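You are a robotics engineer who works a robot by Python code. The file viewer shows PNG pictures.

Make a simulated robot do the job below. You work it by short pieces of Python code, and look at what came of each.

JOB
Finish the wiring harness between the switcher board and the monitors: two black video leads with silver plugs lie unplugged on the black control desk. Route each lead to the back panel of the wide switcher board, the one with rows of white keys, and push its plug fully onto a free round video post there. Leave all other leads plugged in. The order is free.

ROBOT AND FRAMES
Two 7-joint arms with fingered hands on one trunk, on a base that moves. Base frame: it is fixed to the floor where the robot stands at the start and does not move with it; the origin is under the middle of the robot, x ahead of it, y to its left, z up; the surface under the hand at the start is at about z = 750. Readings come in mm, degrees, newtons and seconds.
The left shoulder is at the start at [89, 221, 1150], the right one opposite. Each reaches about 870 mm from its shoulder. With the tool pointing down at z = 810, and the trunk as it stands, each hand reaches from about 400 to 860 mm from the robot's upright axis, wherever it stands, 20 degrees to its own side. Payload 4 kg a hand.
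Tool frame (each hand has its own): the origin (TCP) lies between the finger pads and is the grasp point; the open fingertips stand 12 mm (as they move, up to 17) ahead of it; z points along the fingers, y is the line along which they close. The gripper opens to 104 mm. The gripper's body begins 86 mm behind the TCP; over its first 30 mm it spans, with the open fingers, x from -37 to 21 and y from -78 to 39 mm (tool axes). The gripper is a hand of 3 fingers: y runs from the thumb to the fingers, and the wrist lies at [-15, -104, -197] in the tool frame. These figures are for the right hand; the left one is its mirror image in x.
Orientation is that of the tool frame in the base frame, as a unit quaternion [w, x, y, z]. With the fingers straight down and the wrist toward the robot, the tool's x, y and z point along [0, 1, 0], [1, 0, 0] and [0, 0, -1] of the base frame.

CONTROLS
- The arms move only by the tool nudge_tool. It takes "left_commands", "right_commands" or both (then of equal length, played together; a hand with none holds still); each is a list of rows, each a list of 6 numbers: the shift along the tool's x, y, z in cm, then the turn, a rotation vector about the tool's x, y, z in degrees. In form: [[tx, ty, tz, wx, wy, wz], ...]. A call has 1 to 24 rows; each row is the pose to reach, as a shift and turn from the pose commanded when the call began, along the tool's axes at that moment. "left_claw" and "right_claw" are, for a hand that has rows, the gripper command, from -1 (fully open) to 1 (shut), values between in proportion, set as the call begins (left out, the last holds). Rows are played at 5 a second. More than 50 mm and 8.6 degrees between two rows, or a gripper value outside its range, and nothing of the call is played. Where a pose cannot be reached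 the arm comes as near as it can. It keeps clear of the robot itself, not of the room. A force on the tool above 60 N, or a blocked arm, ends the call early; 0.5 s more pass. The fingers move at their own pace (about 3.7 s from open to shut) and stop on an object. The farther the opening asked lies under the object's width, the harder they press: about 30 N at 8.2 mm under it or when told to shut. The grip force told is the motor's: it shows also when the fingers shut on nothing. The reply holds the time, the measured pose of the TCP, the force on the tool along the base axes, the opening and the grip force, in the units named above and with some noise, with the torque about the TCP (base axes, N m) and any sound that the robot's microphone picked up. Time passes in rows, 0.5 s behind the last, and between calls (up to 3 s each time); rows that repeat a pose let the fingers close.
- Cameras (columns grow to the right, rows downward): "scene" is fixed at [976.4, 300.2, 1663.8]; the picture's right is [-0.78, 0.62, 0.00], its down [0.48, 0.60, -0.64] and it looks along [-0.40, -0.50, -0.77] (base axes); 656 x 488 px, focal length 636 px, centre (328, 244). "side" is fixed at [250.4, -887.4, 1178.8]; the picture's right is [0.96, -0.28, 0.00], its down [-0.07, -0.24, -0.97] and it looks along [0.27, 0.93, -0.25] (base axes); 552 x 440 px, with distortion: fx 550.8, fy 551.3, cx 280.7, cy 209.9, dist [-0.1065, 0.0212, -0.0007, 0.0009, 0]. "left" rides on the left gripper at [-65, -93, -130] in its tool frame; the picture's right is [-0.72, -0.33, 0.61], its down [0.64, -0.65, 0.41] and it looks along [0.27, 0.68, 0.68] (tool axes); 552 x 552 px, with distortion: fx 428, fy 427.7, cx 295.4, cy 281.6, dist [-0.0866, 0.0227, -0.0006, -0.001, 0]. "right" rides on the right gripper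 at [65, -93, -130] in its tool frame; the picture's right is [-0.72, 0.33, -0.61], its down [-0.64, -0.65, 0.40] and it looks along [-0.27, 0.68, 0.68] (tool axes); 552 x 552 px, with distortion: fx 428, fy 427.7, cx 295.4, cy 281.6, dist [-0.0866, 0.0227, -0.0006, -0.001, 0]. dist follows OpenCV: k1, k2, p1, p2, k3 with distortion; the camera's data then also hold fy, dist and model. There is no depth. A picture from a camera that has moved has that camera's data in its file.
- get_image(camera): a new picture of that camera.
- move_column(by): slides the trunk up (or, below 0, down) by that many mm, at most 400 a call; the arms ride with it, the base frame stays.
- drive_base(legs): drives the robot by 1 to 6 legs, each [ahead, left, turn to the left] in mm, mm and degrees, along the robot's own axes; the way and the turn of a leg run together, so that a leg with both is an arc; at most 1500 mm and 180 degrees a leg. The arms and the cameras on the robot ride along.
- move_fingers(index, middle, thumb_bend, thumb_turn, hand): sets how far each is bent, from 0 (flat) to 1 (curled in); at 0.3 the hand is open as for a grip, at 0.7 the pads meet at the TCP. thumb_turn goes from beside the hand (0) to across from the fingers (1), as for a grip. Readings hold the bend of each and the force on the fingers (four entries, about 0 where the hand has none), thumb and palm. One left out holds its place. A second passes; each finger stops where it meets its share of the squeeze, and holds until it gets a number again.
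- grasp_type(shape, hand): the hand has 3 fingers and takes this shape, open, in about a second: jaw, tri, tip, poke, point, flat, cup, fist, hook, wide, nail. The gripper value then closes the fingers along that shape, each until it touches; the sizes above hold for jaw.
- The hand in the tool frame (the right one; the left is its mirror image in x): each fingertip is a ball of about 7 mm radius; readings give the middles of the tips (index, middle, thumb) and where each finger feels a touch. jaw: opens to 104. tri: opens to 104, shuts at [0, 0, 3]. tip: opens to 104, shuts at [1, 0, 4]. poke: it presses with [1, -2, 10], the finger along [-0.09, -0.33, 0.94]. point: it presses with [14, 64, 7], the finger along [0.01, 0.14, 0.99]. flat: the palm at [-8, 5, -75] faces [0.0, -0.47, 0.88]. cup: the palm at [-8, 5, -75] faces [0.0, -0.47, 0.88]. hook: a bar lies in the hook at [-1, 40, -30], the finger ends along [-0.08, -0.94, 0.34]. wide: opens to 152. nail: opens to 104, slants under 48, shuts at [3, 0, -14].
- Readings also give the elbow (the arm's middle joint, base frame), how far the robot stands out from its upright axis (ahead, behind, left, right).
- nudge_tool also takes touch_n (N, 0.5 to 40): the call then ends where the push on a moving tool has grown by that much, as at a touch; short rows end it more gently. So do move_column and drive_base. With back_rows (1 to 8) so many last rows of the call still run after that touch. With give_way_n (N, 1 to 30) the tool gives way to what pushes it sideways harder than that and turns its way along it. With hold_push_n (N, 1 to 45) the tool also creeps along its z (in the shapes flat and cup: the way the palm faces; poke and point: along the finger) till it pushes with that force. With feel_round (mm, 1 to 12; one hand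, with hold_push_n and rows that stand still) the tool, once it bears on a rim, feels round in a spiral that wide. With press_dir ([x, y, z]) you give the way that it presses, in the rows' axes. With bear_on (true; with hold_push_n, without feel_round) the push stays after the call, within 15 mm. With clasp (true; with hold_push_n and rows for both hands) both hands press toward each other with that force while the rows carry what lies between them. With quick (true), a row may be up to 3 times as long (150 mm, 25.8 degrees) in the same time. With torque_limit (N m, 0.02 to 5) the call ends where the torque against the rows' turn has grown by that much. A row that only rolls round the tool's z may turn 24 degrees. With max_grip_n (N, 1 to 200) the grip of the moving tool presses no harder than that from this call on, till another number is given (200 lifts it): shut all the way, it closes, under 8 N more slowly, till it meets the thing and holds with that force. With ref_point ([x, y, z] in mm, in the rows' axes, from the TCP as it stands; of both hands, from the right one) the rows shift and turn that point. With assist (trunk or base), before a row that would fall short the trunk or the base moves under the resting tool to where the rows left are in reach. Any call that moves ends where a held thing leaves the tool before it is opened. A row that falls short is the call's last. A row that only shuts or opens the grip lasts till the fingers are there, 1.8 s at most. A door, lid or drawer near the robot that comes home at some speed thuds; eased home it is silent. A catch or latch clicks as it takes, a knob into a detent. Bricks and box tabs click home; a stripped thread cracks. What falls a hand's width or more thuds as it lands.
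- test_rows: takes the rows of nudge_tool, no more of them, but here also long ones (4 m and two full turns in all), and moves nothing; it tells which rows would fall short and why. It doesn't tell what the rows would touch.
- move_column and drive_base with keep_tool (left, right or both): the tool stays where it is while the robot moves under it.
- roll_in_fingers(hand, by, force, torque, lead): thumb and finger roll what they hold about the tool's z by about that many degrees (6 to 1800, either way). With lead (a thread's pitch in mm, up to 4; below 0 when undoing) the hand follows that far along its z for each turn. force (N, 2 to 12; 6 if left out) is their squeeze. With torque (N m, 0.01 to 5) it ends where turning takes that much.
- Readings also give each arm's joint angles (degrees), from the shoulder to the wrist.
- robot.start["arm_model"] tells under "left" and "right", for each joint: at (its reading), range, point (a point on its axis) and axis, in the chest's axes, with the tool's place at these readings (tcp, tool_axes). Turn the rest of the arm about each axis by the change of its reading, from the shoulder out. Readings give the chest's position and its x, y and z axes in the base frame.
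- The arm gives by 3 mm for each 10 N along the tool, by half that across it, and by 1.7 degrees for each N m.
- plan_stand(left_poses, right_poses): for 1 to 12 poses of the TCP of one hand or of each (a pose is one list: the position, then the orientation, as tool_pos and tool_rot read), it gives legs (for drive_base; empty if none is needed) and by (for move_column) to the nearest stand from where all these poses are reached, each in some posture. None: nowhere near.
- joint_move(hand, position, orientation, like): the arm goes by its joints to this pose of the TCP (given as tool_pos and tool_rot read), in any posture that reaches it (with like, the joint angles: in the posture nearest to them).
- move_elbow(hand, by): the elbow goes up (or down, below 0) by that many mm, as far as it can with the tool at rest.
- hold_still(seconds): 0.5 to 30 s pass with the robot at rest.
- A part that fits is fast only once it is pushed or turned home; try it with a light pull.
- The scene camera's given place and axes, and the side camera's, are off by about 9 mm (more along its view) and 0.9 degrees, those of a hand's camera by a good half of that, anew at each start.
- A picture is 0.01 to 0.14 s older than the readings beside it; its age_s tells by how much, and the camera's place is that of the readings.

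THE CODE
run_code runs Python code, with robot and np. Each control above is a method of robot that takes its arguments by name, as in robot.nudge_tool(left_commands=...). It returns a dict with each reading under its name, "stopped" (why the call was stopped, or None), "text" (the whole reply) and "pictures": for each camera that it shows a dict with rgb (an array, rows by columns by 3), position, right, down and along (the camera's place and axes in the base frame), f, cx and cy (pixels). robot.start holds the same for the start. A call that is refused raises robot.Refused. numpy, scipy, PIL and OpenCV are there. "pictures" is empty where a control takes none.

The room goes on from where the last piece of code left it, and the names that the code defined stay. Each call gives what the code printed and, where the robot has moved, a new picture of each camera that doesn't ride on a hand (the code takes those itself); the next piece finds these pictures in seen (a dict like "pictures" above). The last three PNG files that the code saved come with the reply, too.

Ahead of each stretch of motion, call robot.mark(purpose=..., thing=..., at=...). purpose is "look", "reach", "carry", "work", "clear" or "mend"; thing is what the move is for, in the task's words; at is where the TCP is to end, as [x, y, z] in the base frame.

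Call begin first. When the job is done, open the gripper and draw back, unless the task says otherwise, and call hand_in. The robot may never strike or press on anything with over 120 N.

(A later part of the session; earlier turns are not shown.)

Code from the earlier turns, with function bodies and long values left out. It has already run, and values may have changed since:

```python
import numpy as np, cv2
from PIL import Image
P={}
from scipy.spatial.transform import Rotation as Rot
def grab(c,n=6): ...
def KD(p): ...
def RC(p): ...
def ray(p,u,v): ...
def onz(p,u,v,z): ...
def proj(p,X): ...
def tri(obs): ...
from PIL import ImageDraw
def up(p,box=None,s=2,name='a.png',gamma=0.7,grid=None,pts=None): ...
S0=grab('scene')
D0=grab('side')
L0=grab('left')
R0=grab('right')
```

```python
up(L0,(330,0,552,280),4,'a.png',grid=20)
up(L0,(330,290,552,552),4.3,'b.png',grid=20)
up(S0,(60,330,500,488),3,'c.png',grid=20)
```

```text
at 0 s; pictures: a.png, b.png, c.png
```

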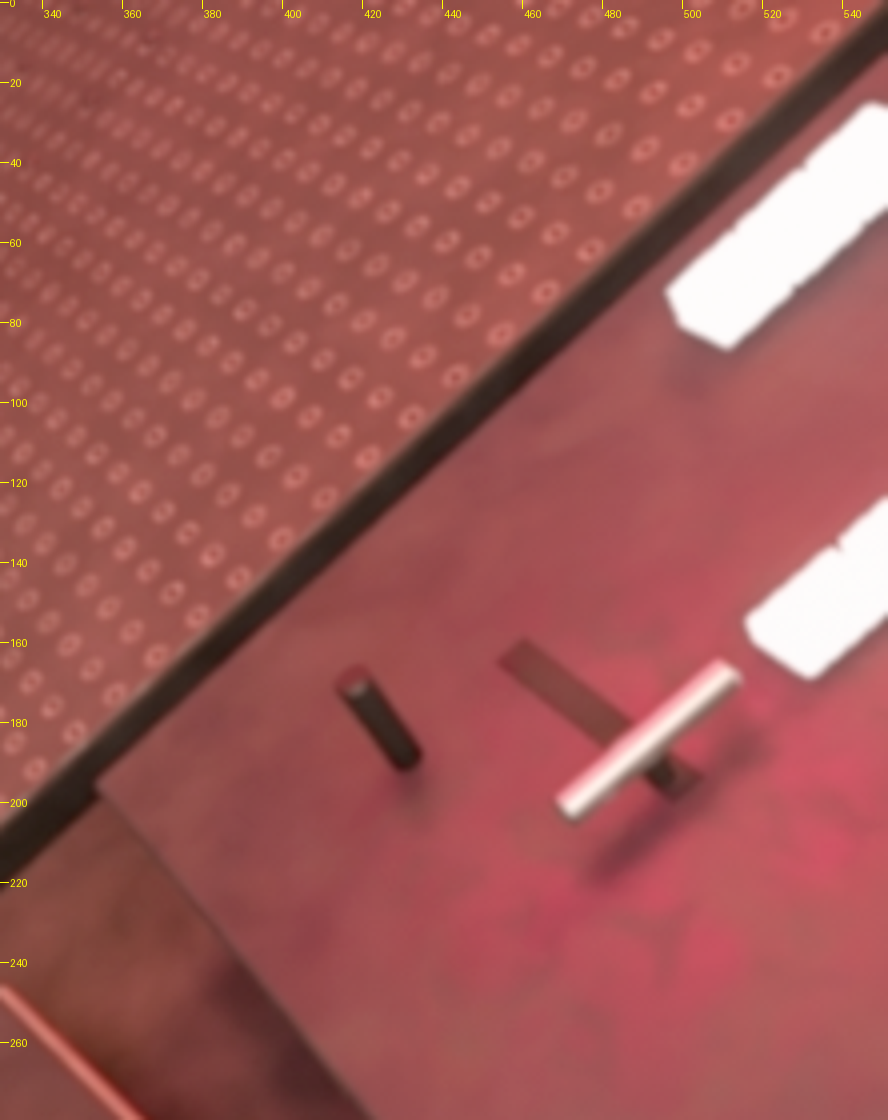

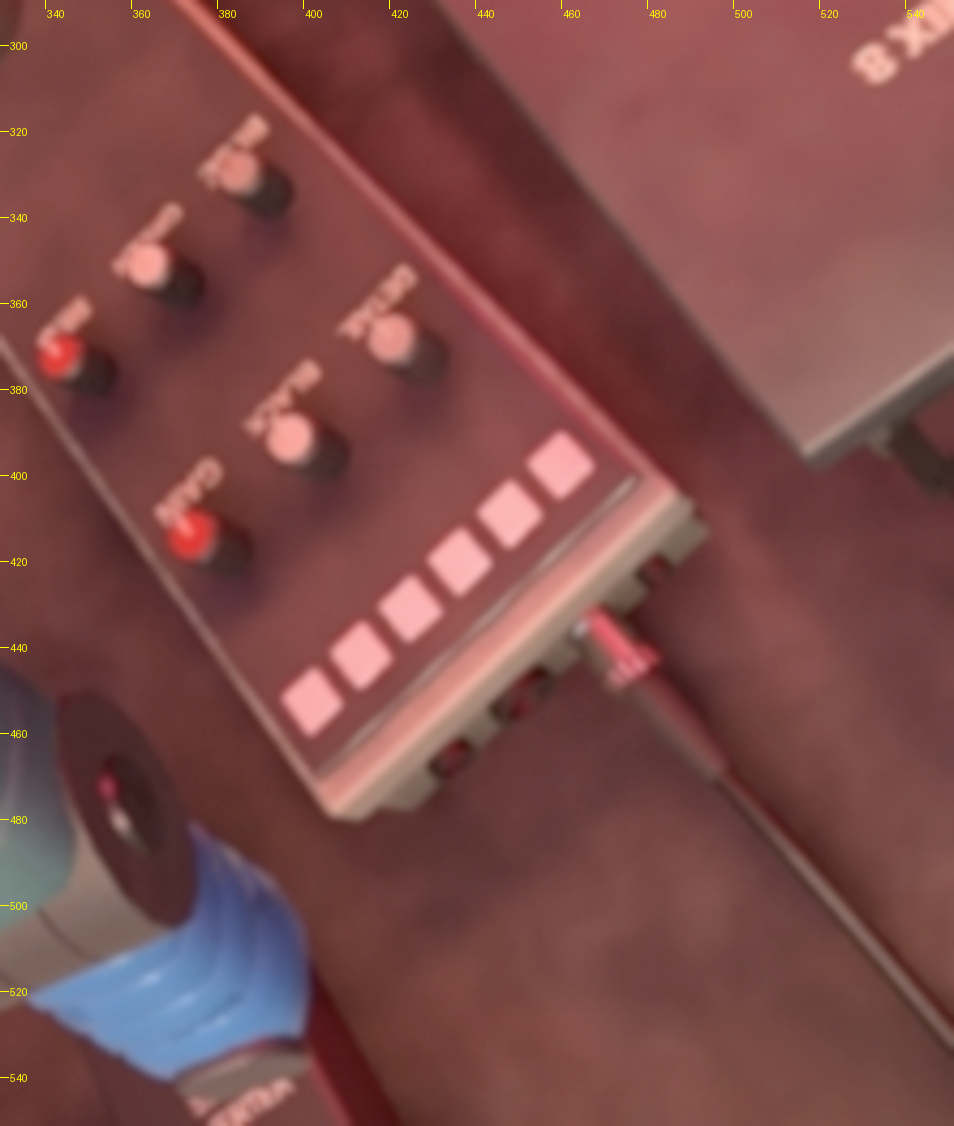

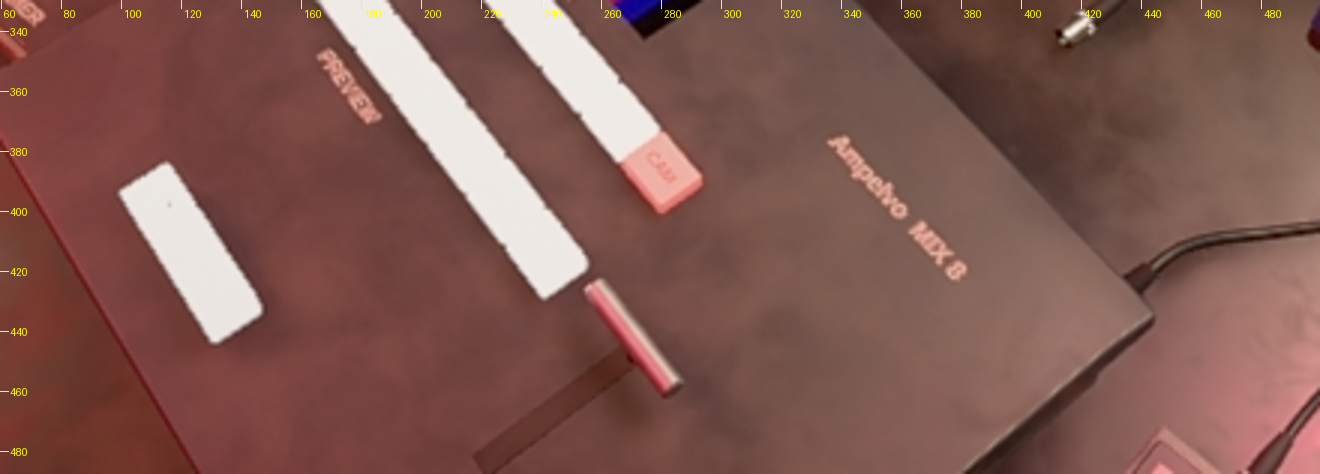

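```python
from scipy.optimize import least_squares
IM={'S0':(S0,'scene'),'D0':(D0,'side'),'L0':(L0,'left'),'R0':(R0,'right')}
OBS={
'c1':{'S0':(306.3,320.8),'D0':(386,282.7),'R0':(13,126)},
'c2':{'S0':(274.3,342.5),'D0':(419.5,279.2),'R0':(59,102.5)},
'c3':{'S0':(265.3,275.8),'D0':(420.3,310.0),'R0':(108.2,208.8)},
'c4':{'S0':(232.7,295.8),'D0':(456.7,305),'R0':(145,178)},
'cornR':{'S0':(258,241),'D0':(423.5,343),'R0':(144.5,289.5)},
'cornL':{'S0':(444,435),'D0':(311,244),'L0':(517,395)},
'brk1':{'S0':(336,250),'D0':(319,365)},
'brk2':{'S0':(317.5,228.5),'D0':(331,390),'R0':(35,404)},
'brk3':{'S0':(273,250),'D0':(401,382),'R0':(110,332)},
'Atip':{'S0':(363,301.8),'D0':(310,348.5)},
'Btip':{'S0':(413,342),'D0':(282.5,319)},
'Acol':{'S0':(372.5,297.5),'D0':(299.7,349)},
'Bcol':{'S0':(422,336.5),'D0':(274,319.7)},
'tbarR':{'S0':(257.3,424),'D0':(438.3,245.8),'L0':(512,167)},
'tbarL':{'S0':(284.5,458.7),'D0':(421,236.5),'L0':(470.7,202)},
'eight':{'S0':(378.3,419.8),'D0':(351.7,247),'L0':(532.5,304.2)},
'k1':{'D0':(321,224.7),'L0':(374,414)},
'k2':{'D0':(329.3,228.8),'L0':(397,391.5)},
'k3':{'D0':(338.2,233.3),'L0':(420.5,368)},
'k6':{'D0':(364.8,229.5),'L0':(385,329.5)},
'kr1':{'D0':(503.5,365),'R0':(231,290.5)},
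'kr2':{'D0':(540.5,351.5),'R0':(246.7,245.5)},
}
CAMS=['scene','side','left','right']
CAL={c:np.zeros(6) for c in CAMS}
def cor(p,c,cal=None):
    e=(CAL if cal is None else cal)[c]; q=dict(p); R=RC(p)
    U,_,Vt=np.linalg.svd(R); R=U@Vt
    q['position']=p['position']+R@e[:3]; R2=R@Rot.from_rotvec(np.radians(e[3:])).as_matrix()
    q['right'],q['down'],q['along']=R2.T; return q
KNOWN=[]  # (img, X, uv, sigma)
ZPRI={'Atip':(758,6),'Btip':(758,6)}
SIG={}
def BA(verbose=True):
    global CAL,PT
    names=[n for n in OBS if len(OBS[n])>1]
    X0=[tri([(cor(*IM[i]),*uv) for i,uv in OBS[n].items()])[0] for n in names]
    def res(x,rep=False):
        cal={c:x[6*i:6*i+6] for i,c in enumerate(CAMS)}; X=x[24:].reshape(-1,3); r=[]
        for c in CAMS:
            s=np.array([5,5,8,.55,.55,.55])*(1 if c in('scene','side') else .55); r+=list(cal[c]/s)
        cs={i:cor(p,c,cal) for i,(p,c) in IM.items()}
        for n,Xn in zip(names,X):
            out={}
            for i,uv in OBS[n].items():
                e=proj(cs[i],Xn)[0]-uv; r+=list(e/SIG.get(n,.6)); out[i]=e.round(1).tolist()
            if n in ZPRI: r.append((Xn[2]-ZPRI[n][0])/ZPRI[n][1])
            if rep: print(n,Xn.round(1),out)
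        for i,Xk,uv,s in KNOWN:
            e=proj(cs[i],Xk)[0]-uv; r+=list(e/s)
            if rep: print('known',i,e)
        return np.array(r)
    x=least_squares(res,np.r_[np.concatenate([CAL[c] for c in CAMS]),np.ravel(X0)],loss='soft_l1',f_scale=2).x
    CAL={c:x[6*i:6*i+6] for i,c in enumerate(CAMS)}; PT=dict(zip(names,x[24:].reshape(-1,3)))
    if verbose: res(x,True)
    print(CAL)
BA()
def C(i): return cor(*IM[i])
def Rq(q): return Rot.from_quat([q[1],q[2],q[3],q[0]]).as_matrix()
def qR(R): x,y,z,w=Rot.from_matrix(R).as_quat(); return [w,x,y,z]
def tips(r,h): return np.array(r[h+'_tool_pos'])+np.array(r[h+'_fingertips'])@Rq(r[h+'_tool_rot']).T
st=robot.start
up(D0,(240,50,450,220),5,'a.png',grid=20,pts=proj(C('D0'),np.r_[tips(st,'right'),tips(st,'left')]))
up(R0,(170,220,400,540),3.5,'b.png',grid=20,pts=proj(C('R0'),tips(st,'right')))
up(S0,(230,40,560,380),3.3,'c.png',grid=20,pts=proj(C('S0'),np.r_[tips(st,'right'),tips(st,'left')]))
```

```text
c1 [ 652.9 -133.3  840.7] {'S0': [-0.1, 0.0], 'D0': [0.2, -0.2], 'R0': [-0.2, 0.1]}
c2 [ 713.2 -133.4  839.4] {'S0': [-0.3, 0.1], 'D0': [-0.6, -0.1], 'R0': [0.1, 0.1]}
c3 [ 651.8 -242.7  840. ] {'S0': [-0.3, 0.0], 'D0': [-0.3, -0.0], 'R0': [-0.0, 0.0]}
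c4 [ 713.7 -243.   839. ] {'S0': [-0.0, -0.1], 'D0': [0.1, 0.1], 'R0': [-0.1, -0.0]}
cornR [ 614.2 -317.5  830.4] {'S0': [-0.1, -0.2], 'D0': [-0.2, 0.2], 'R0': [0.0, -0.2]}
cornL [614.9 123.2 830.6] {'S0': [-0.0, -0.4], 'D0': [0.4, 0.3], 'L0': [-0.2, 0.2]}
brk1 [ 495.6 -249.2  781.6] {'S0': [0.6, -0.1], 'D0': [0.4, 0.1]}
brk2 [ 490.  -310.3  780.7] {'S0': [0.3, 0.1], 'D0': [0.8, -0.2], 'R0': [-0.2, 0.3]}
brk3 [ 583.2 -320.1  779.9] {'S0': [0.4, 0.0], 'D0': [-0.2, 0.2], 'R0': [0.3, -0.2]}
Atip [ 517.5 -149.4  752. ] {'S0': [0.2, -0.1], 'D0': [0.2, -0.0]}
Btip [506.2 -36.9 752.9] {'S0': [0.3, -0.1], 'D0': [0.3, 0.0]}
Acol [ 500.3 -146.2  752.4] {'S0': [-0.6, 0.2], 'D0': [-0.5, -0.1]}
Bcol [489.3 -35.3 753.7] {'S0': [-0.7, 0.2], 'D0': [-0.7, -0.2]}
tbarR [809.4 -35.9 857.6] {'S0': [0.2, 0.4], 'D0': [-0.1, -0.1], 'L0': [0.2, -0.3]}
tbarL [808.9  23.8 858.4] {'S0': [0.1, -0.2], 'D0': [0.6, -0.1], 'L0': [-0.0, 0.3]}
eight [674.1  54.6 840.7] {'S0': [0.1, 0.1], 'D0': [0.1, -0.1], 'L0': [0.1, 0.0]}
k1 [687.8 262.5 828.1] {'D0': [-0.0, 0.0], 'L0': [-0.0, -0.0]}
k2 [693.4 225.1 828. ] {'D0': [-0.2, 0.1], 'L0': [-0.0, -0.1]}
k3 [699.4 187.5 827.6] {'D0': [-0.3, 0.1], 'L0': [-0.1, -0.1]}
k6 [768.4 197.9 827.5] {'D0': [-0.0, 0.0], 'L0': [-0.0, -0.0]}
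kr1 [ 685.7 -389.8  824.3] {'D0': [-0.1, 0.0], 'R0': [0.1, -0.0]}
kr2 [ 755.2 -376.1  823.2] {'D0': [-0.0, 0.0], 'R0': [0.0, -0.0]}
{'scene': array([ 2.75, -1.37, 10.15,  0.5 ,  0.77, -0.06]), 'side': array([ 3.26,  2.23,  5.5 ,  0.08, -0.11,  0.24]), 'left': array([-1.51, -0.5 , -1.6 ,  0.27, -0.01,  0.27]), 'right': array([ 1.49, -0.36, -3.57,  0.12,  0.14, -0.26])}
at 0 s; pictures: a.png, b.png, c.png
```

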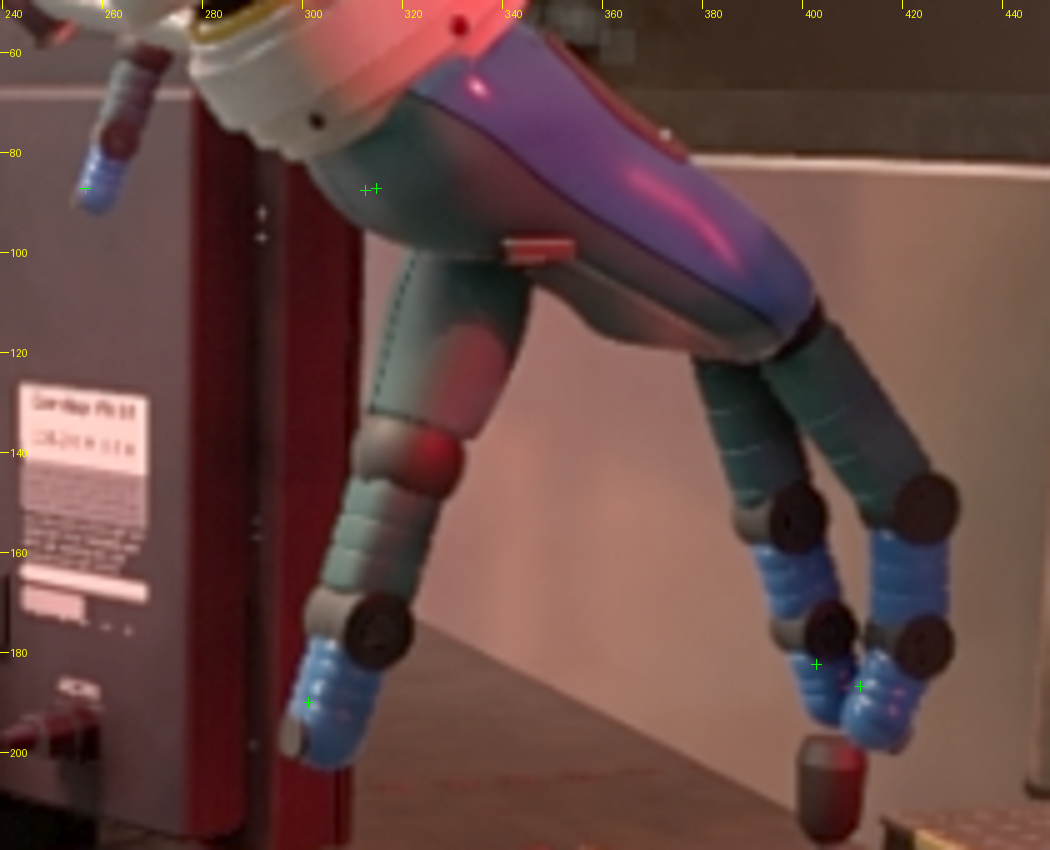

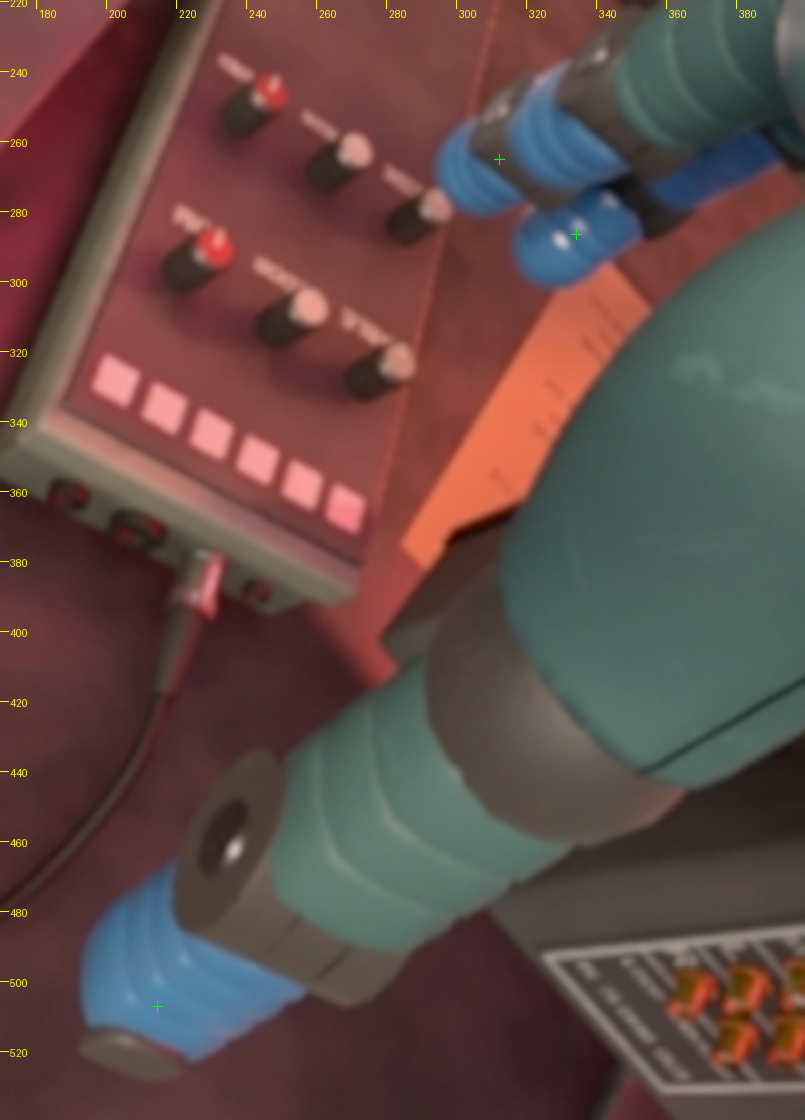

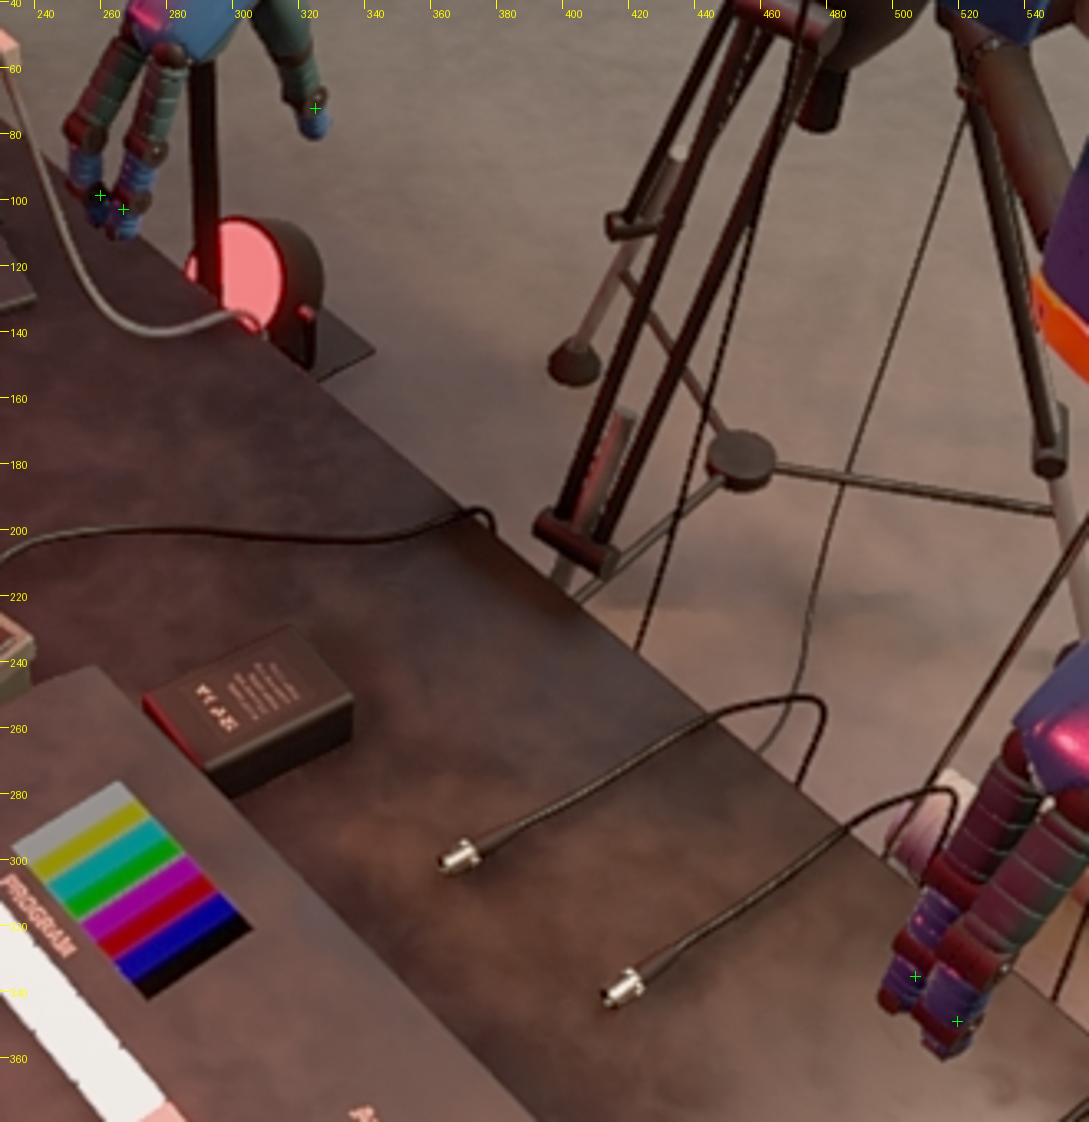

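```python
tr=tips(st,'right');tl=tips(st,'left')
print(proj(C('D0'),tr),proj(C('S0'),tr),proj(C('R0'),tr),proj(C('L0'),tl))
KNOWN=[('D0',tr[0],(405.5,187.8),1.2),('D0',tr[1],(414.7,192.8),1.2),('D0',tr[2],(305.3,196),1.2),('D0',tl[2],(258.7,88.3),1),
('S0',tr[2],(324.5,77.3),1),('S0',tr[0],(266.5,107.5),1),('S0',tr[1],(259.5,103),1.5),
('R0',tr[0],(307,267.5),2),('R0',tr[1],(329.5,288),2),('R0',tr[2],(213,502),4),('L0',tl[1],(258,294),2.5),('L0',tl[0],(281,274),2.5)]
BA()
up0=[(322.5,273),(325.5,276.5),(329,280),(332.5,283.8),(336,287.5),(339.7,291.3),(345.2,297.5),(350.6,301.5)]
lo0=[(342.7,306.8),(347,311),(351,317.3),(355,321.5),(360.7,327.7),(365.3,332.5)]
def onx(p,u,v,x):
    o,r=ray(p,u,v); return o+r*(x-o[0])/r[0]
for xx in (605,612):
  print(xx)
  for uv in up0+lo0: print(onx(C('D0'),*uv,xx))
print(tri([(C('D0'),387.5,342.5),(C('R0'),39.5,234)]),tri([(C('D0'),396.3,351.5),(C('R0'),63.5,253)]))
```

```text
[[402.85 182.37]
 [411.65 186.76]
 [301.11 189.99]] [[266.9  103.04]
 [259.84  98.79]
 [325.09  72.52]] [[312.21 265.2 ]
 [334.22 286.37]
 [214.6  507.17]] [[277.88 270.74]
 [254.99 292.3 ]
 [374.17 517.25]]
c1 [ 650.2 -134.2  846.2] {'S0': [-0.1, -0.0], 'D0': [0.3, -0.1], 'R0': [-0.2, 0.1]}
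c2 [ 710.5 -134.2  844.8] {'S0': [-0.2, 0.1], 'D0': [-0.5, -0.0], 'R0': [0.1, 0.0]}
c3 [ 649.1 -243.4  845.9] {'S0': [-0.2, 0.0], 'D0': [-0.2, -0.0], 'R0': [0.0, 0.0]}
c4 [ 711.  -243.7  844.9] {'S0': [0.1, -0.2], 'D0': [0.2, 0.1], 'R0': [-0.1, -0.1]}
cornR [ 611.5 -318.   836.6] {'S0': [0.1, -0.1], 'D0': [-0.1, 0.2], 'R0': [0.1, -0.2]}
cornL [612.4 122.  835.2] {'S0': [-0.1, -0.3], 'D0': [0.4, 0.2], 'L0': [-0.2, 0.3]}
brk1 [ 492.8 -250.4  787.6] {'S0': [0.6, -0.1], 'D0': [0.4, 0.1]}
brk2 [ 487.6 -311.   786.9] {'S0': [0.3, 0.4], 'D0': [1.0, -0.4], 'R0': [-0.2, 0.5]}
brk3 [ 580.6 -320.8  786.2] {'S0': [0.5, 0.1], 'D0': [-0.1, 0.1], 'R0': [0.3, -0.1]}
Atip [ 514.7 -150.8  757.5] {'S0': [0.1, -0.0], 'D0': [0.1, 0.0]}
Btip [503.4 -38.4 757.9] {'S0': [0.1, -0.0], 'D0': [0.1, 0.0]}
Acol [ 497.6 -147.6  758. ] {'S0': [-0.7, 0.2], 'D0': [-0.6, -0.2]}
Bcol [486.5 -36.9 758.8] {'S0': [-0.8, 0.3], 'D0': [-0.9, -0.3]}
tbarR [806.7 -36.6 862.8] {'S0': [0.3, 0.4], 'D0': [-0.0, 0.0], 'L0': [0.2, -0.4]}
tbarL [806.3  22.9 863.3] {'S0': [0.2, -0.2], 'D0': [0.7, -0.0], 'L0': [-0.1, 0.2]}
eight [671.5  53.5 845.6] {'S0': [0.0, 0.1], 'D0': [0.2, -0.2], 'L0': [0.1, 0.1]}
k1 [685.6 261.5 831.8] {'D0': [0.0, -0.0], 'L0': [0.0, 0.0]}
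k2 [691.1 224.  832. ] {'D0': [-0.1, 0.0], 'L0': [-0.0, -0.1]}
k3 [697.  186.4 831.8] {'D0': [-0.2, 0.1], 'L0': [-0.0, -0.1]}
k6 [766.  196.9 831.7] {'D0': [-0.0, 0.0], 'L0': [-0.0, -0.0]}
kr1 [ 682.8 -390.1  830.8] {'D0': [-0.1, 0.1], 'R0': [0.1, -0.1]}
kr2 [ 752.3 -376.5  829.8] {'D0': [-0.1, 0.1], 'R0': [0.1, -0.1]}
known D0 [0.14 0.02]
known D0 [-0.22 -0.4 ]
known D0 [-0.86 -0.41]
known D0 [-0.36  0.77]
known S0 [-0.27 -0.77]
known S0 [-0.31 -0.53]
known S0 [-0.33 -0.28]
known R0 [ 0.49 -0.37]
known R0 [-0.47 -0.23]
known R0 [-1.56 -1.01]
known L0 [ 0.03 -0.03]
known L0 [-0.49 -1.03]
{'scene': array([ 3.76, -3.  ,  7.62,  0.72,  0.8 , -0.07]), 'side': array([-1.11, -5.34,  4.17, -0.13, -0.01,  0.06]), 'left': array([-2.61, -1.65, -6.4 ,  0.23, -0.01,  0.23]), 'right': array([ 2.86, -1.22, -8.94,  0.1 ,  0.35, -0.37])}
605
[605.    36.65 804.99]
[605.    20.67 803.87]
[605.     2.64 803.73]
[605.   -14.88 803.03]
[605.   -31.84 802.53]
[605.   -49.21 802.23]
[605.   -74.11 800.8 ]
[605.   -97.17 803.13]
[605.  -64.7 779.3]
[605.   -83.76 779.75]
[ 605.   -101.27  775.92]
[ 605.   -117.9   775.87]
[ 605.   -140.74  775.44]
[ 605.   -158.41  775.44]
612
[612.    54.81 797.52]
[612.    38.51 796.38]
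[612.    20.12 796.24]
[612.     2.26 795.52]
[612.   -15.04 795.01]
[612.   -32.75 794.7 ]
[612.   -58.15 793.25]
[612.   -81.66 795.62]
[612.   -48.55 771.32]
[612.   -67.99 771.79]
[612.   -85.84 767.87]
[ 612.   -102.8   767.82]
[ 612.   -126.09  767.38]
[ 612.   -144.11  767.38]
(array([ 619.64, -206.49,  779.8 ]), [0.1, 0.1]) (array([ 619.63, -235.32,  779.75]), [0.3, 0.3])
at 0 s; pictures: none, as the robot has not moved
```

```python
from scipy.spatial.transform import Slerp
Rdown=np.array([[0,1,0],[1,0,0],[0,0,-1.]]).T
def Rz(a): return Rot.from_euler('z',a,degrees=True).as_matrix()
def Rx(a): return Rot.from_euler('x',a,degrees=True).as_matrix()
def Ry(a): return Rot.from_euler('y',a,degrees=True).as_matrix()
CMD={h:(np.array(st[h+'_tool_pos'],float),Rq(st[h+'_tool_rot'])) for h in('left','right')}
def path(h,wps,step=30,ang=6.5,n=None,ease=True,hold=0):
    p0,R0_=CMD[h]; ps=[p0]+[np.array(w[0],float) for w in wps]; Rs=[R0_]+[w[1] for w in wps]
    L=[max(np.linalg.norm(ps[i+1]-ps[i])/step,np.degrees(Rot.from_matrix(Rs[i].T@Rs[i+1]).magnitude())/ang,1e-3) for i in range(len(wps))]
    T=np.r_[0,np.cumsum(L)]; n=n or max(1,int(np.ceil(T[-1]*(1.25 if ease else 1))))
    s=np.arange(1,n+1)/n
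    if ease: s=.5*s+.5*(3*s*s-2*s**3)
    sl=Slerp(T,Rot.from_matrix(np.array(Rs))); rows=[]
    for t in np.clip(s*T[-1],0,T[-1]):
        p=np.array([np.interp(t,T,[q[k] for q in ps]) for k in range(3)]); R=sl(t).as_matrix()
        rows.append(list(R0_.T@(p-p0)/10)+list(np.degrees(Rot.from_matrix(R0_.T@R).as_rotvec())))
    rows+= [rows[-1]]*hold
    return [[float(v) for v in r] for r in rows]
def show(r,h='right'):
    print('stopped:',r['stopped'],'t',r.get('time_s'))
    for k in ['tool_pos','tool_rot','force','ft_torque','opening','grip_force','finger forces','fingertips','joint angles','elbow']: print(' ',k,r.get(h+'_'+k))
    for k in r:
        if k not in st and k not in('text',): print(' *',k,r[k])
def go(h,wps,claw=None,step=30,ang=6.5,n=None,ease=True,hold=0,**kw):
    global last
    rows=path(h,wps,step,ang,n,ease,hold); a={h+'_commands':rows}
    if claw is not None: a[h+'_claw']=claw
    r=robot.nudge_tool(**a,**kw); last=r
    if r['stopped'] or 'hold_push_n' in kw or 'give_way_n' in kw: CMD[h]=(np.array(r[h+'_tool_pos'],float),Rq(r[h+'_tool_rot']))
    else: CMD[h]=(np.array(wps[-1][0],float),wps[-1][1])
    show(r,h); return r
def camat(h,p,R):
    p0=R0 if h=='right' else L0; Rs=Rq(st[h+'_tool_rot']); q=dict(cor(p0,h)); D=R@Rs.T
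    q['position']=np.array(p)+D@(q['position']-np.array(st[h+'_tool_pos']))
    for k in('right','down','along'): q[k]=D@q[k]
    return q
pts=np.array([[605,37,803],[605,-49,803],[605,-97,803],[605,-158,776],[515,-151,758],[466,-143,757],[503,-38,758]])
for p,a in [((490,-230,920),30),((500,-200,880),35),((490,-190,860),50),((480,-160,830),70),((477,-145,800),82)]:
    print(p,a,proj(camat('right',p,Rz(a)@Rdown),pts).round().tolist())
rows=path('right',[((495,-195,870),Rz(42)@Rdown),((477,-145,800),Rz(82)@Rdown),((477,-145,762),Rz(82)@Rdown),((580,-97,807),Rz(90)@Rdown),((580,37,807),Rz(90)@Rdown)],n=24)
print(robot.test_rows(right_commands=rows)['text'])
print('tripod',[onz(C('S0'),453,179,z) for z in (100,300)],onz(C('S0'),404,150,0))
```

```text
(490, -230, 920) 30 [[151.0, 74.0], [191.0, 155.0], [215.0, 203.0], [230.0, 281.0], [123.0, 312.0], [51.0, 322.0], [50.0, 184.0]]
(500, -200, 880) 35 [[200.0, 79.0], [238.0, 167.0], [262.0, 221.0], [273.0, 307.0], [155.0, 336.0], [75.0, 344.0], [85.0, 188.0]]
(490, -190, 860) 50 [[291.0, 119.0], [314.0, 202.0], [328.0, 255.0], [323.0, 343.0], [203.0, 344.0], [126.0, 332.0], [168.0, 194.0]]
(480, -160, 830) 70 [[395.0, 198.0], [403.0, 281.0], [408.0, 339.0], [382.0, 436.0], [254.0, 398.0], [180.0, 361.0], [258.0, 239.0]]
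(477, -145, 800) 82 [[459.0, 243.0], [462.0, 329.0], [463.0, 392.0], [422.0, 500.0], [283.0, 429.0], [208.0, 371.0], [310.0, 260.0]]
every row is in reach
right fingertips at the last pose, as now bent (base frame): [[574.0, 94.0, 804.0], [591.0, 95.0, 803.0], [580.0, -23.0, 806.0]]
tripod [array([-411.37, -677.02,  100.  ]), array([-234.38, -552.14,  300.  ])] [-467.68 -972.68    0.  ]
at 0 s; pictures: scene, side
```

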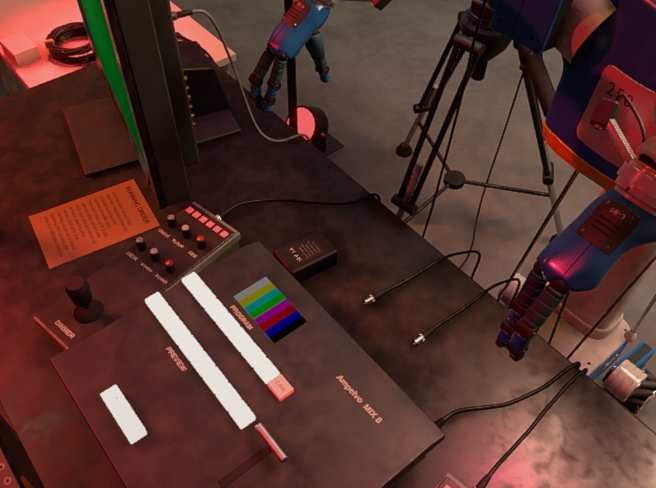

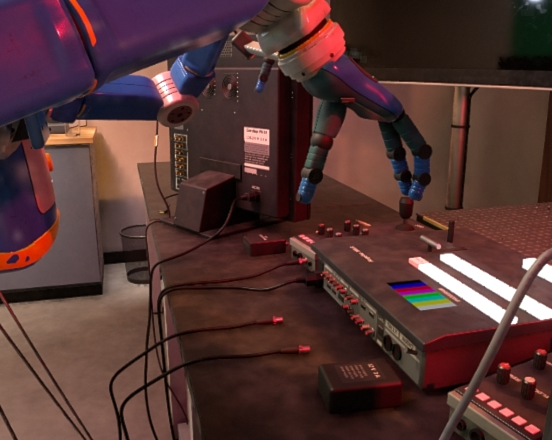

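```python
robot.mark(purpose='reach',thing='first black video lead plug',at=[477,-145,762])
r=go('right',[((485,-180,855),Rz(38)@Rdown)],claw=0.1,step=34)
R1=grab('right');IM['R1']=(R1,'right'); r1=r
S1=grab('scene');D1=grab('side');IM['S1']=(S1,'scene');IM['D1']=(D1,'side')
up(R1,None,2,'a.png',grid=50)
```

```text
stopped: None t 3.2
  tool_pos [482.2, -179.8, 856.6]
  tool_rot [0.001, 0.439, 0.898, 0.002]
  force [0.9, -0.2, -0.3]
  ft_torque [-0.02, -0.01, 0.01]
  opening 46.6
  grip_force 0.0
  finger forces [0.0, 0.0, 0.0, 0.0, 0.0, 0.0]
  fingertips [[6.6, 30.4, 3.7], [-10.8, 29.9, 4.6], [0.6, -31.2, 2.6]]
  joint angles [24.6, 64.4, -30.9, 127.0, 58.1, -63.1, 18.1]
  elbow [196.1, -498.4, 1015.6]
 * right joints allow a turn about the tool's z of [70.0, -200.0]
at 3 s; pictures: scene, side, a.png
```

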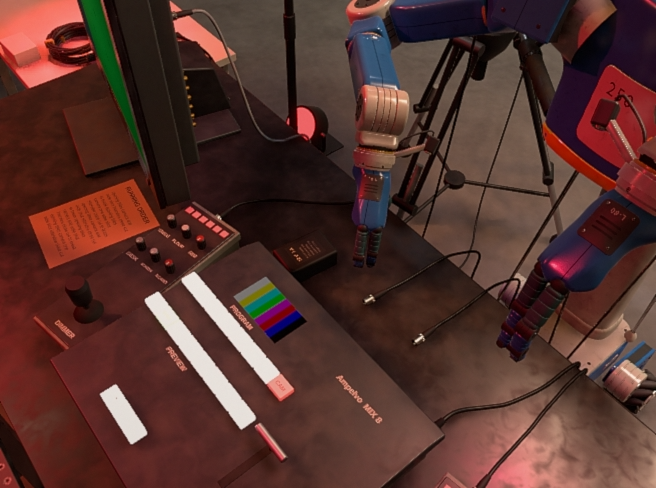

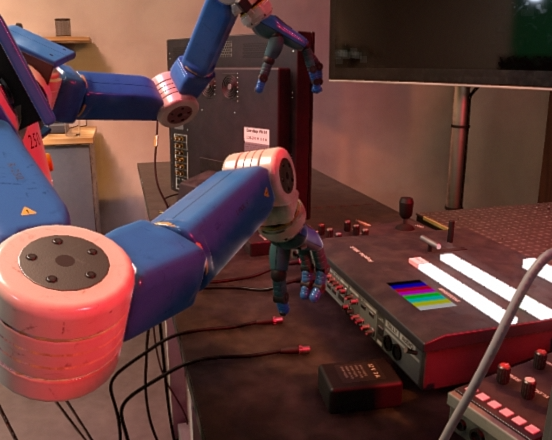

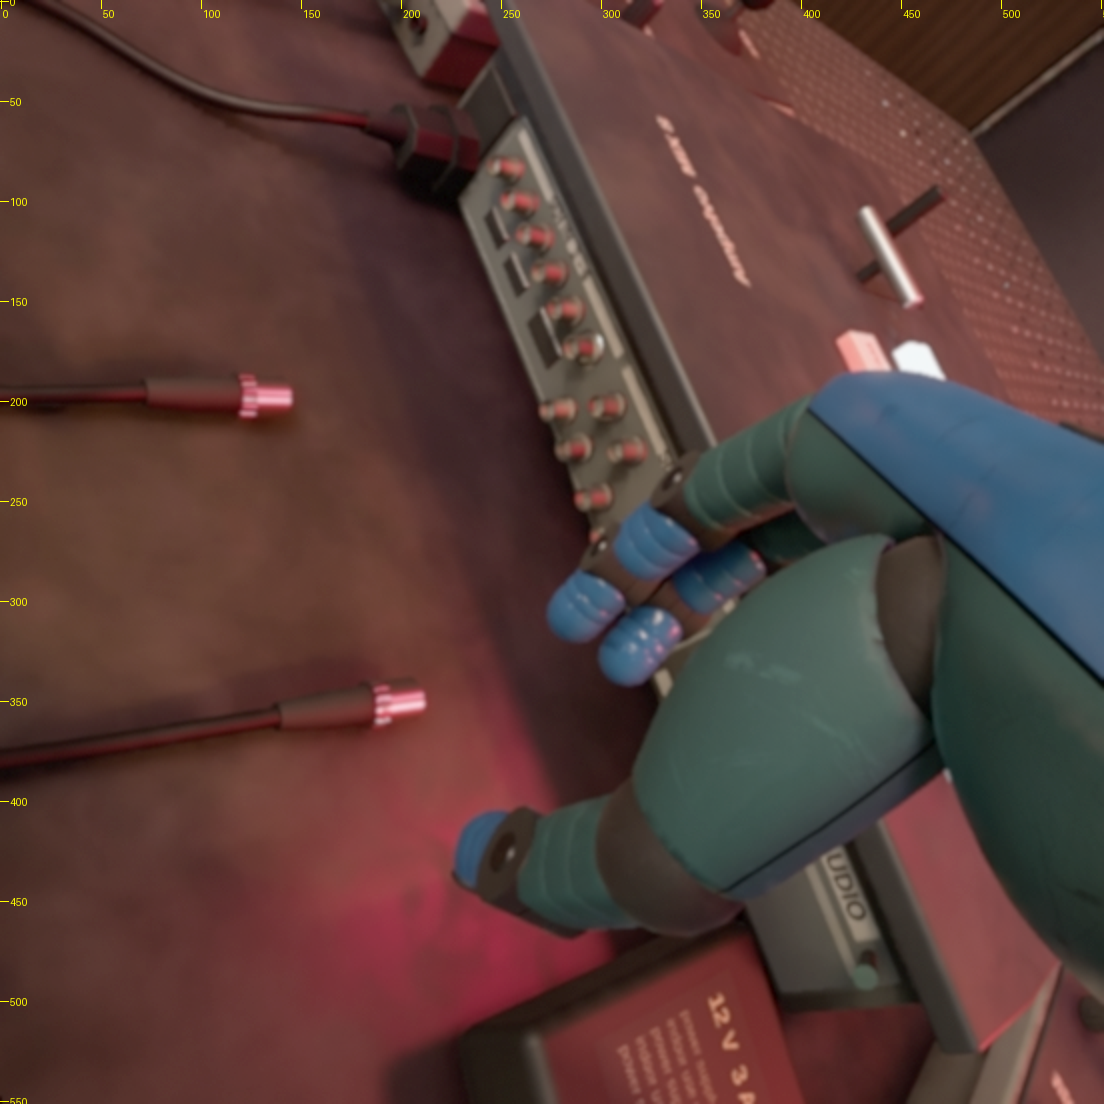

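```python
print(r['text'])
print(R1['position'], np.array(r['right_tool_pos'])+Rq(r['right_tool_rot'])@np.array([65,-93,-130]), Rq(st['right_tool_rot']).T@(R0['position']-st['right_tool_pos']),Rq(r['right_tool_rot']).T@(R1['position']-r['right_tool_pos']))
up(R1,(225,50,355,200),7.5,'a.png',grid=10)
up(R1,(250,150,370,280),8.5,'b.png',grid=10)
up(R1,(120,320,230,385),10,'c.png',grid=10)
```

```text
time_s: 3.2
left_tool_pos: [573.4, 163.1, 1144.3]
left_tool_rot: [-0.002, 0.707, 0.707, 0.0]
left_force: [0.4, 0.5, -0.1]
left_ft_torque: [0.0, -0.03, -0.05]
left_opening: 103.4
left_grip_force: 0.1
left_shape: jaw
left_bend: [0.3, 0.3, 0.3, 0.97]
left_finger forces: [0.0, 0.0, 0.0, 0.1, 0.0, 0.1]
left_fingertips: [[-6.0, 57.5, 2.8], [11.0, 58.8, 4.2], [0.0, -58.8, 1.8]]
left_joint angles: [68.3, 45.4, -19.8, 107.4, 54.3, -115.5, 47.4]
left_elbow: [365.2, 380.5, 1116.7]
right_tool_pos: [482.2, -179.8, 856.6]
right_tool_rot: [0.001, 0.439, 0.898, 0.002]
right_force: [0.9, -0.2, -0.3]
right_ft_torque: [-0.02, -0.01, 0.01]
right_opening: 46.6
right_grip_force: 0.0
right_shape: jaw
right_bend: [0.52, 0.52, 0.51, 1.0]
right_finger forces: [0.0, 0.0, 0.0, 0.0, 0.0, 0.0]
right_fingertips: [[6.6, 30.4, 3.7], [-10.8, 29.9, 4.6], [0.6, -31.2, 2.6]]
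right_joint angles: [24.6, 64.4, -30.9, 127.0, 58.1, -63.1, 18.1]
right_elbow: [196.1, -498.4, 1015.6]
right joints allow a turn about the tool's z of: [70.0, -200.0]
trunk travel left (down, up): [-552.0, 388.0]
robot x, y, heading: [-0.5, -3.0, 0.1]
stands out: [651.0, 304.0, 459.0, 575.0]
chest position: [0.8, -0.5, 1137.0]
chest axes: [[1.0, 0.0, -0.0025], [0.0, 1.0, 0.0005], [0.0025, -0.0005, 1.0]]
[ 367.5 -185.4  986.6] [ 368.42 -185.98  986.18] [  64.01  -93.49 -129.08] [  66.03  -93.37 -130.42]
at 3 s; pictures: a.png, b.png, c.png
```

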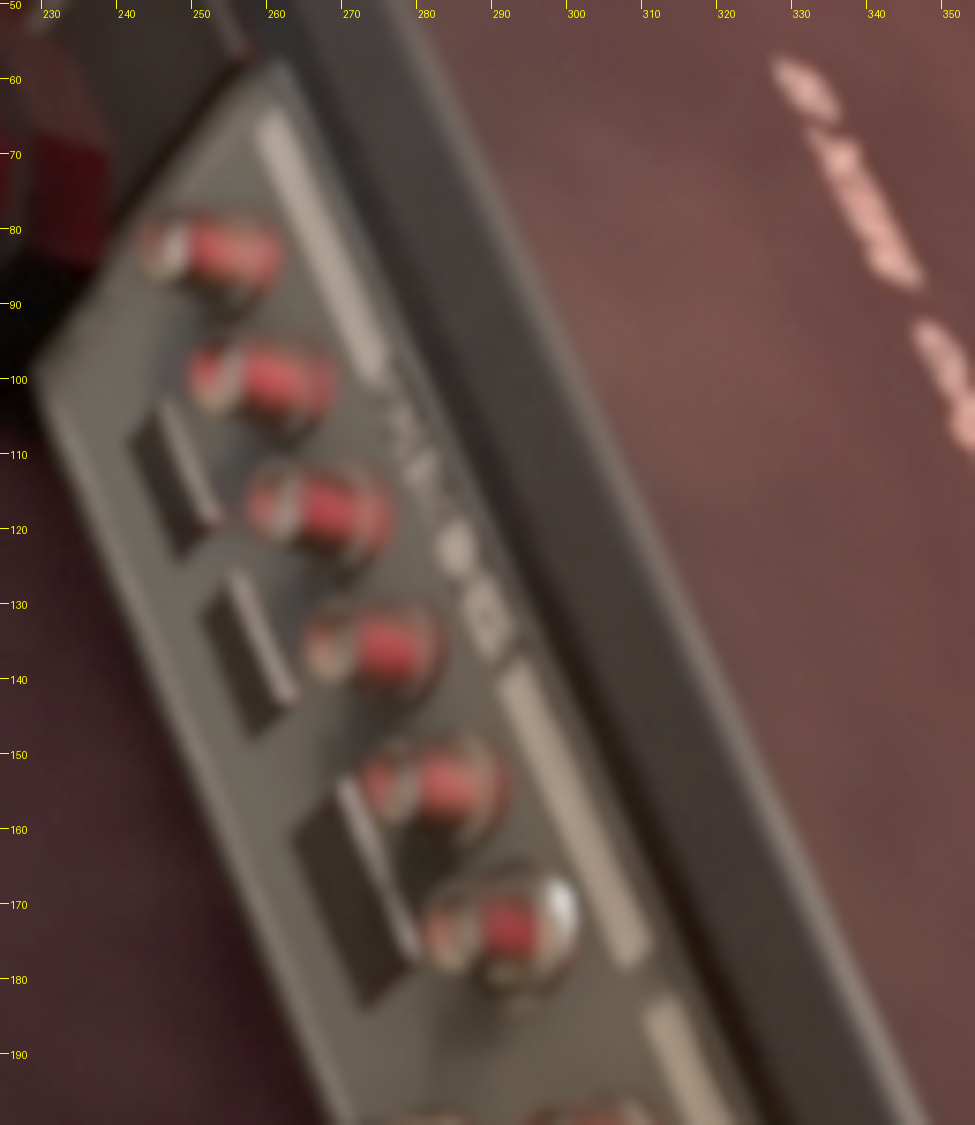

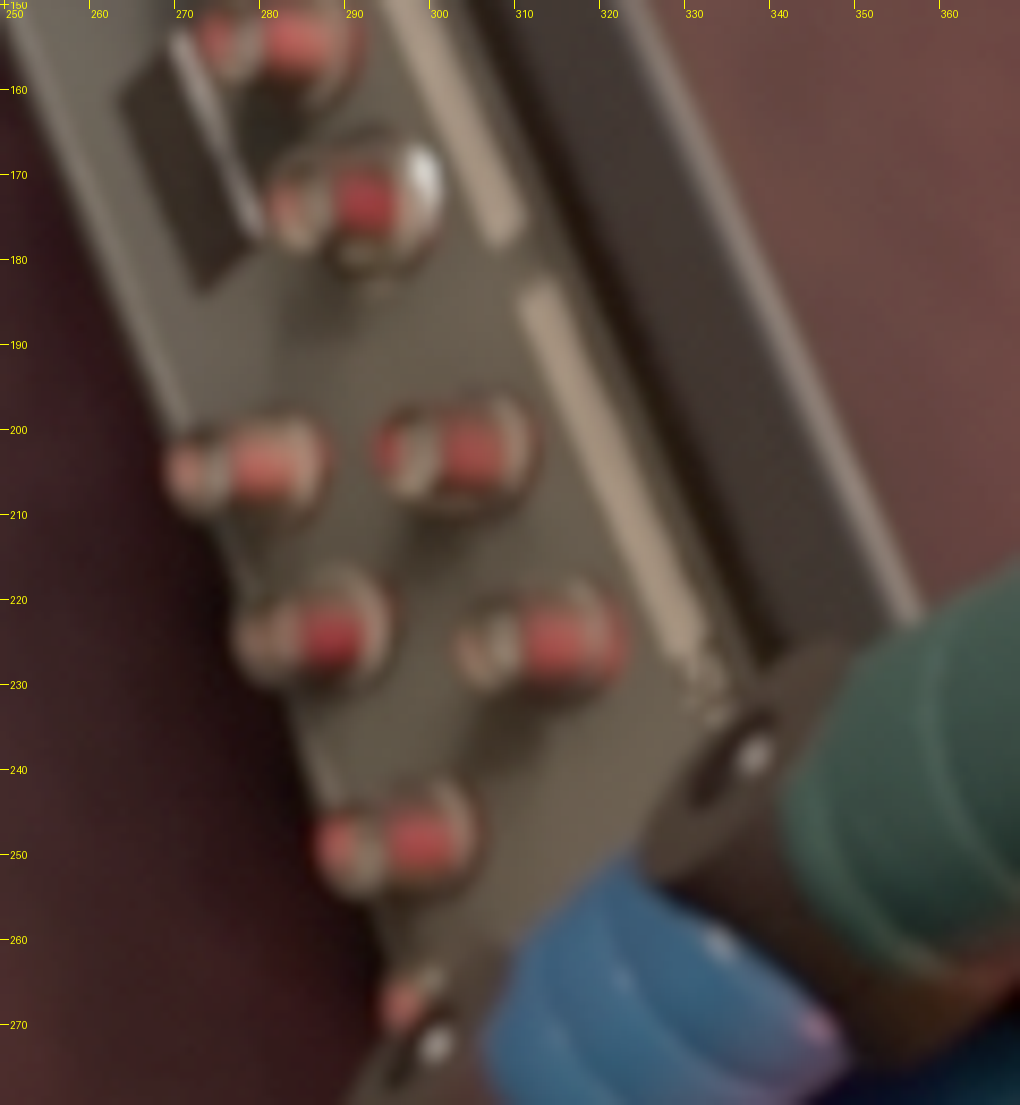

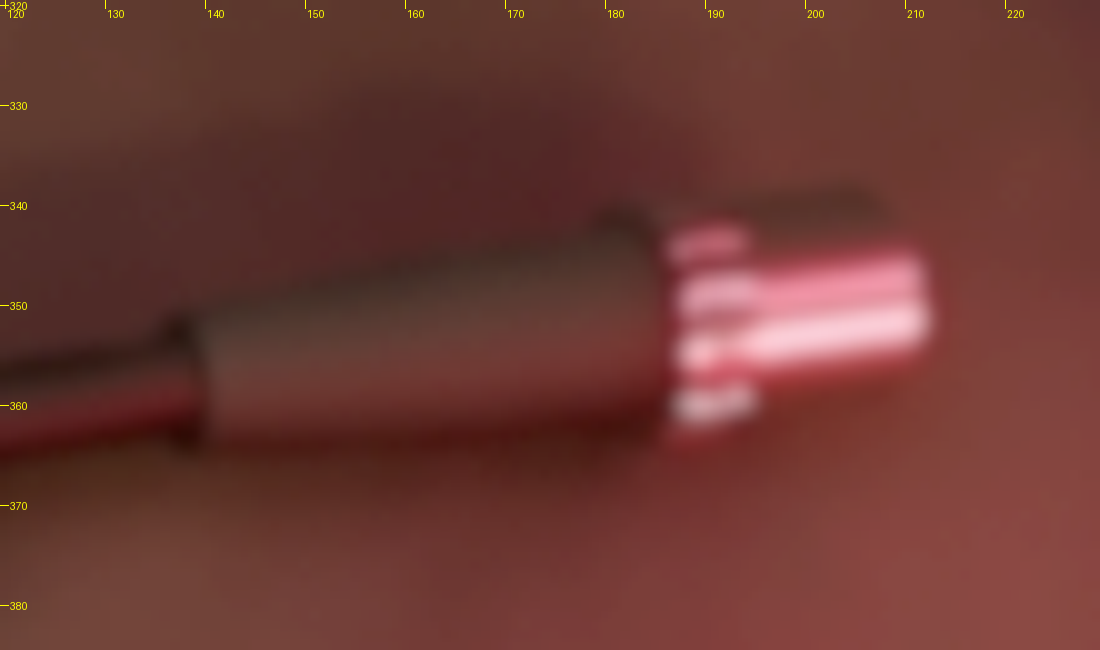

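```python
CT={'right':np.array([65,-93,-130.]),'left':np.array([-65,-93,-130.])}
print(Rq(r1['right_tool_rot']).T@RC(R1), Rq(st['right_tool_rot']).T@RC(R0))
for k in range(3):
    p=robot.get_image(camera='right'); print(p.keys(),p['pictures']['right']['position'],p['pictures']['right']['along'])
up(R1,(55,170,165,225),10,'a.png',grid=10)
up(R1,(400,80,490,195),8,'b.png',grid=10)
up(D1,(255,220,385,365),7.5,'c.png',grid=10,pts=proj(C('D1'),tips(r1,'right')))
print(proj(C('R1'),tips(r1,'right')),proj(C('D1'),tips(r1,'right')))
for n in ['Atip','Acol','Btip','Bcol','tbarR','tbarL','eight','cornR']: print(n,proj(C('R1'),PT[n]))
```

```text
[[-0.72 -0.64 -0.27]
 [ 0.33 -0.65  0.68]
 [-0.61  0.4   0.68]] [[-0.72 -0.64 -0.27]
 [ 0.32 -0.65  0.68]
 [-0.61  0.4   0.68]]
dict_keys(['stopped', 'text', 'taken', 'pictures']) [ 367.5 -185.4  986.6] [ 0.71  0.21 -0.68]
dict_keys(['stopped', 'text', 'taken', 'pictures']) [ 367.5 -185.4  986.6] [ 0.71  0.21 -0.68]
dict_keys(['stopped', 'text', 'taken', 'pictures']) [ 367.5 -185.4  986.6] [ 0.71  0.21 -0.68]
[[288.2  308.48]
 [312.68 332.54]
 [246.18 430.63]] [[304.24 294.42]
 [313.85 297.78]
 [283.81 309.01]]
Atip [[208.71 351.23]]
Acol [[184.38 352.44]]
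Btip [[142.99 200.03]]
Bcol [[119.02 197.08]]
tbarR [[459.37 151.71]]
tbarL [[434.41 104.76]]
eight [[332.8   61.73]]
cornR [[489.06 527.1 ]]
at 3 s; pictures: a.png, b.png, c.png
```

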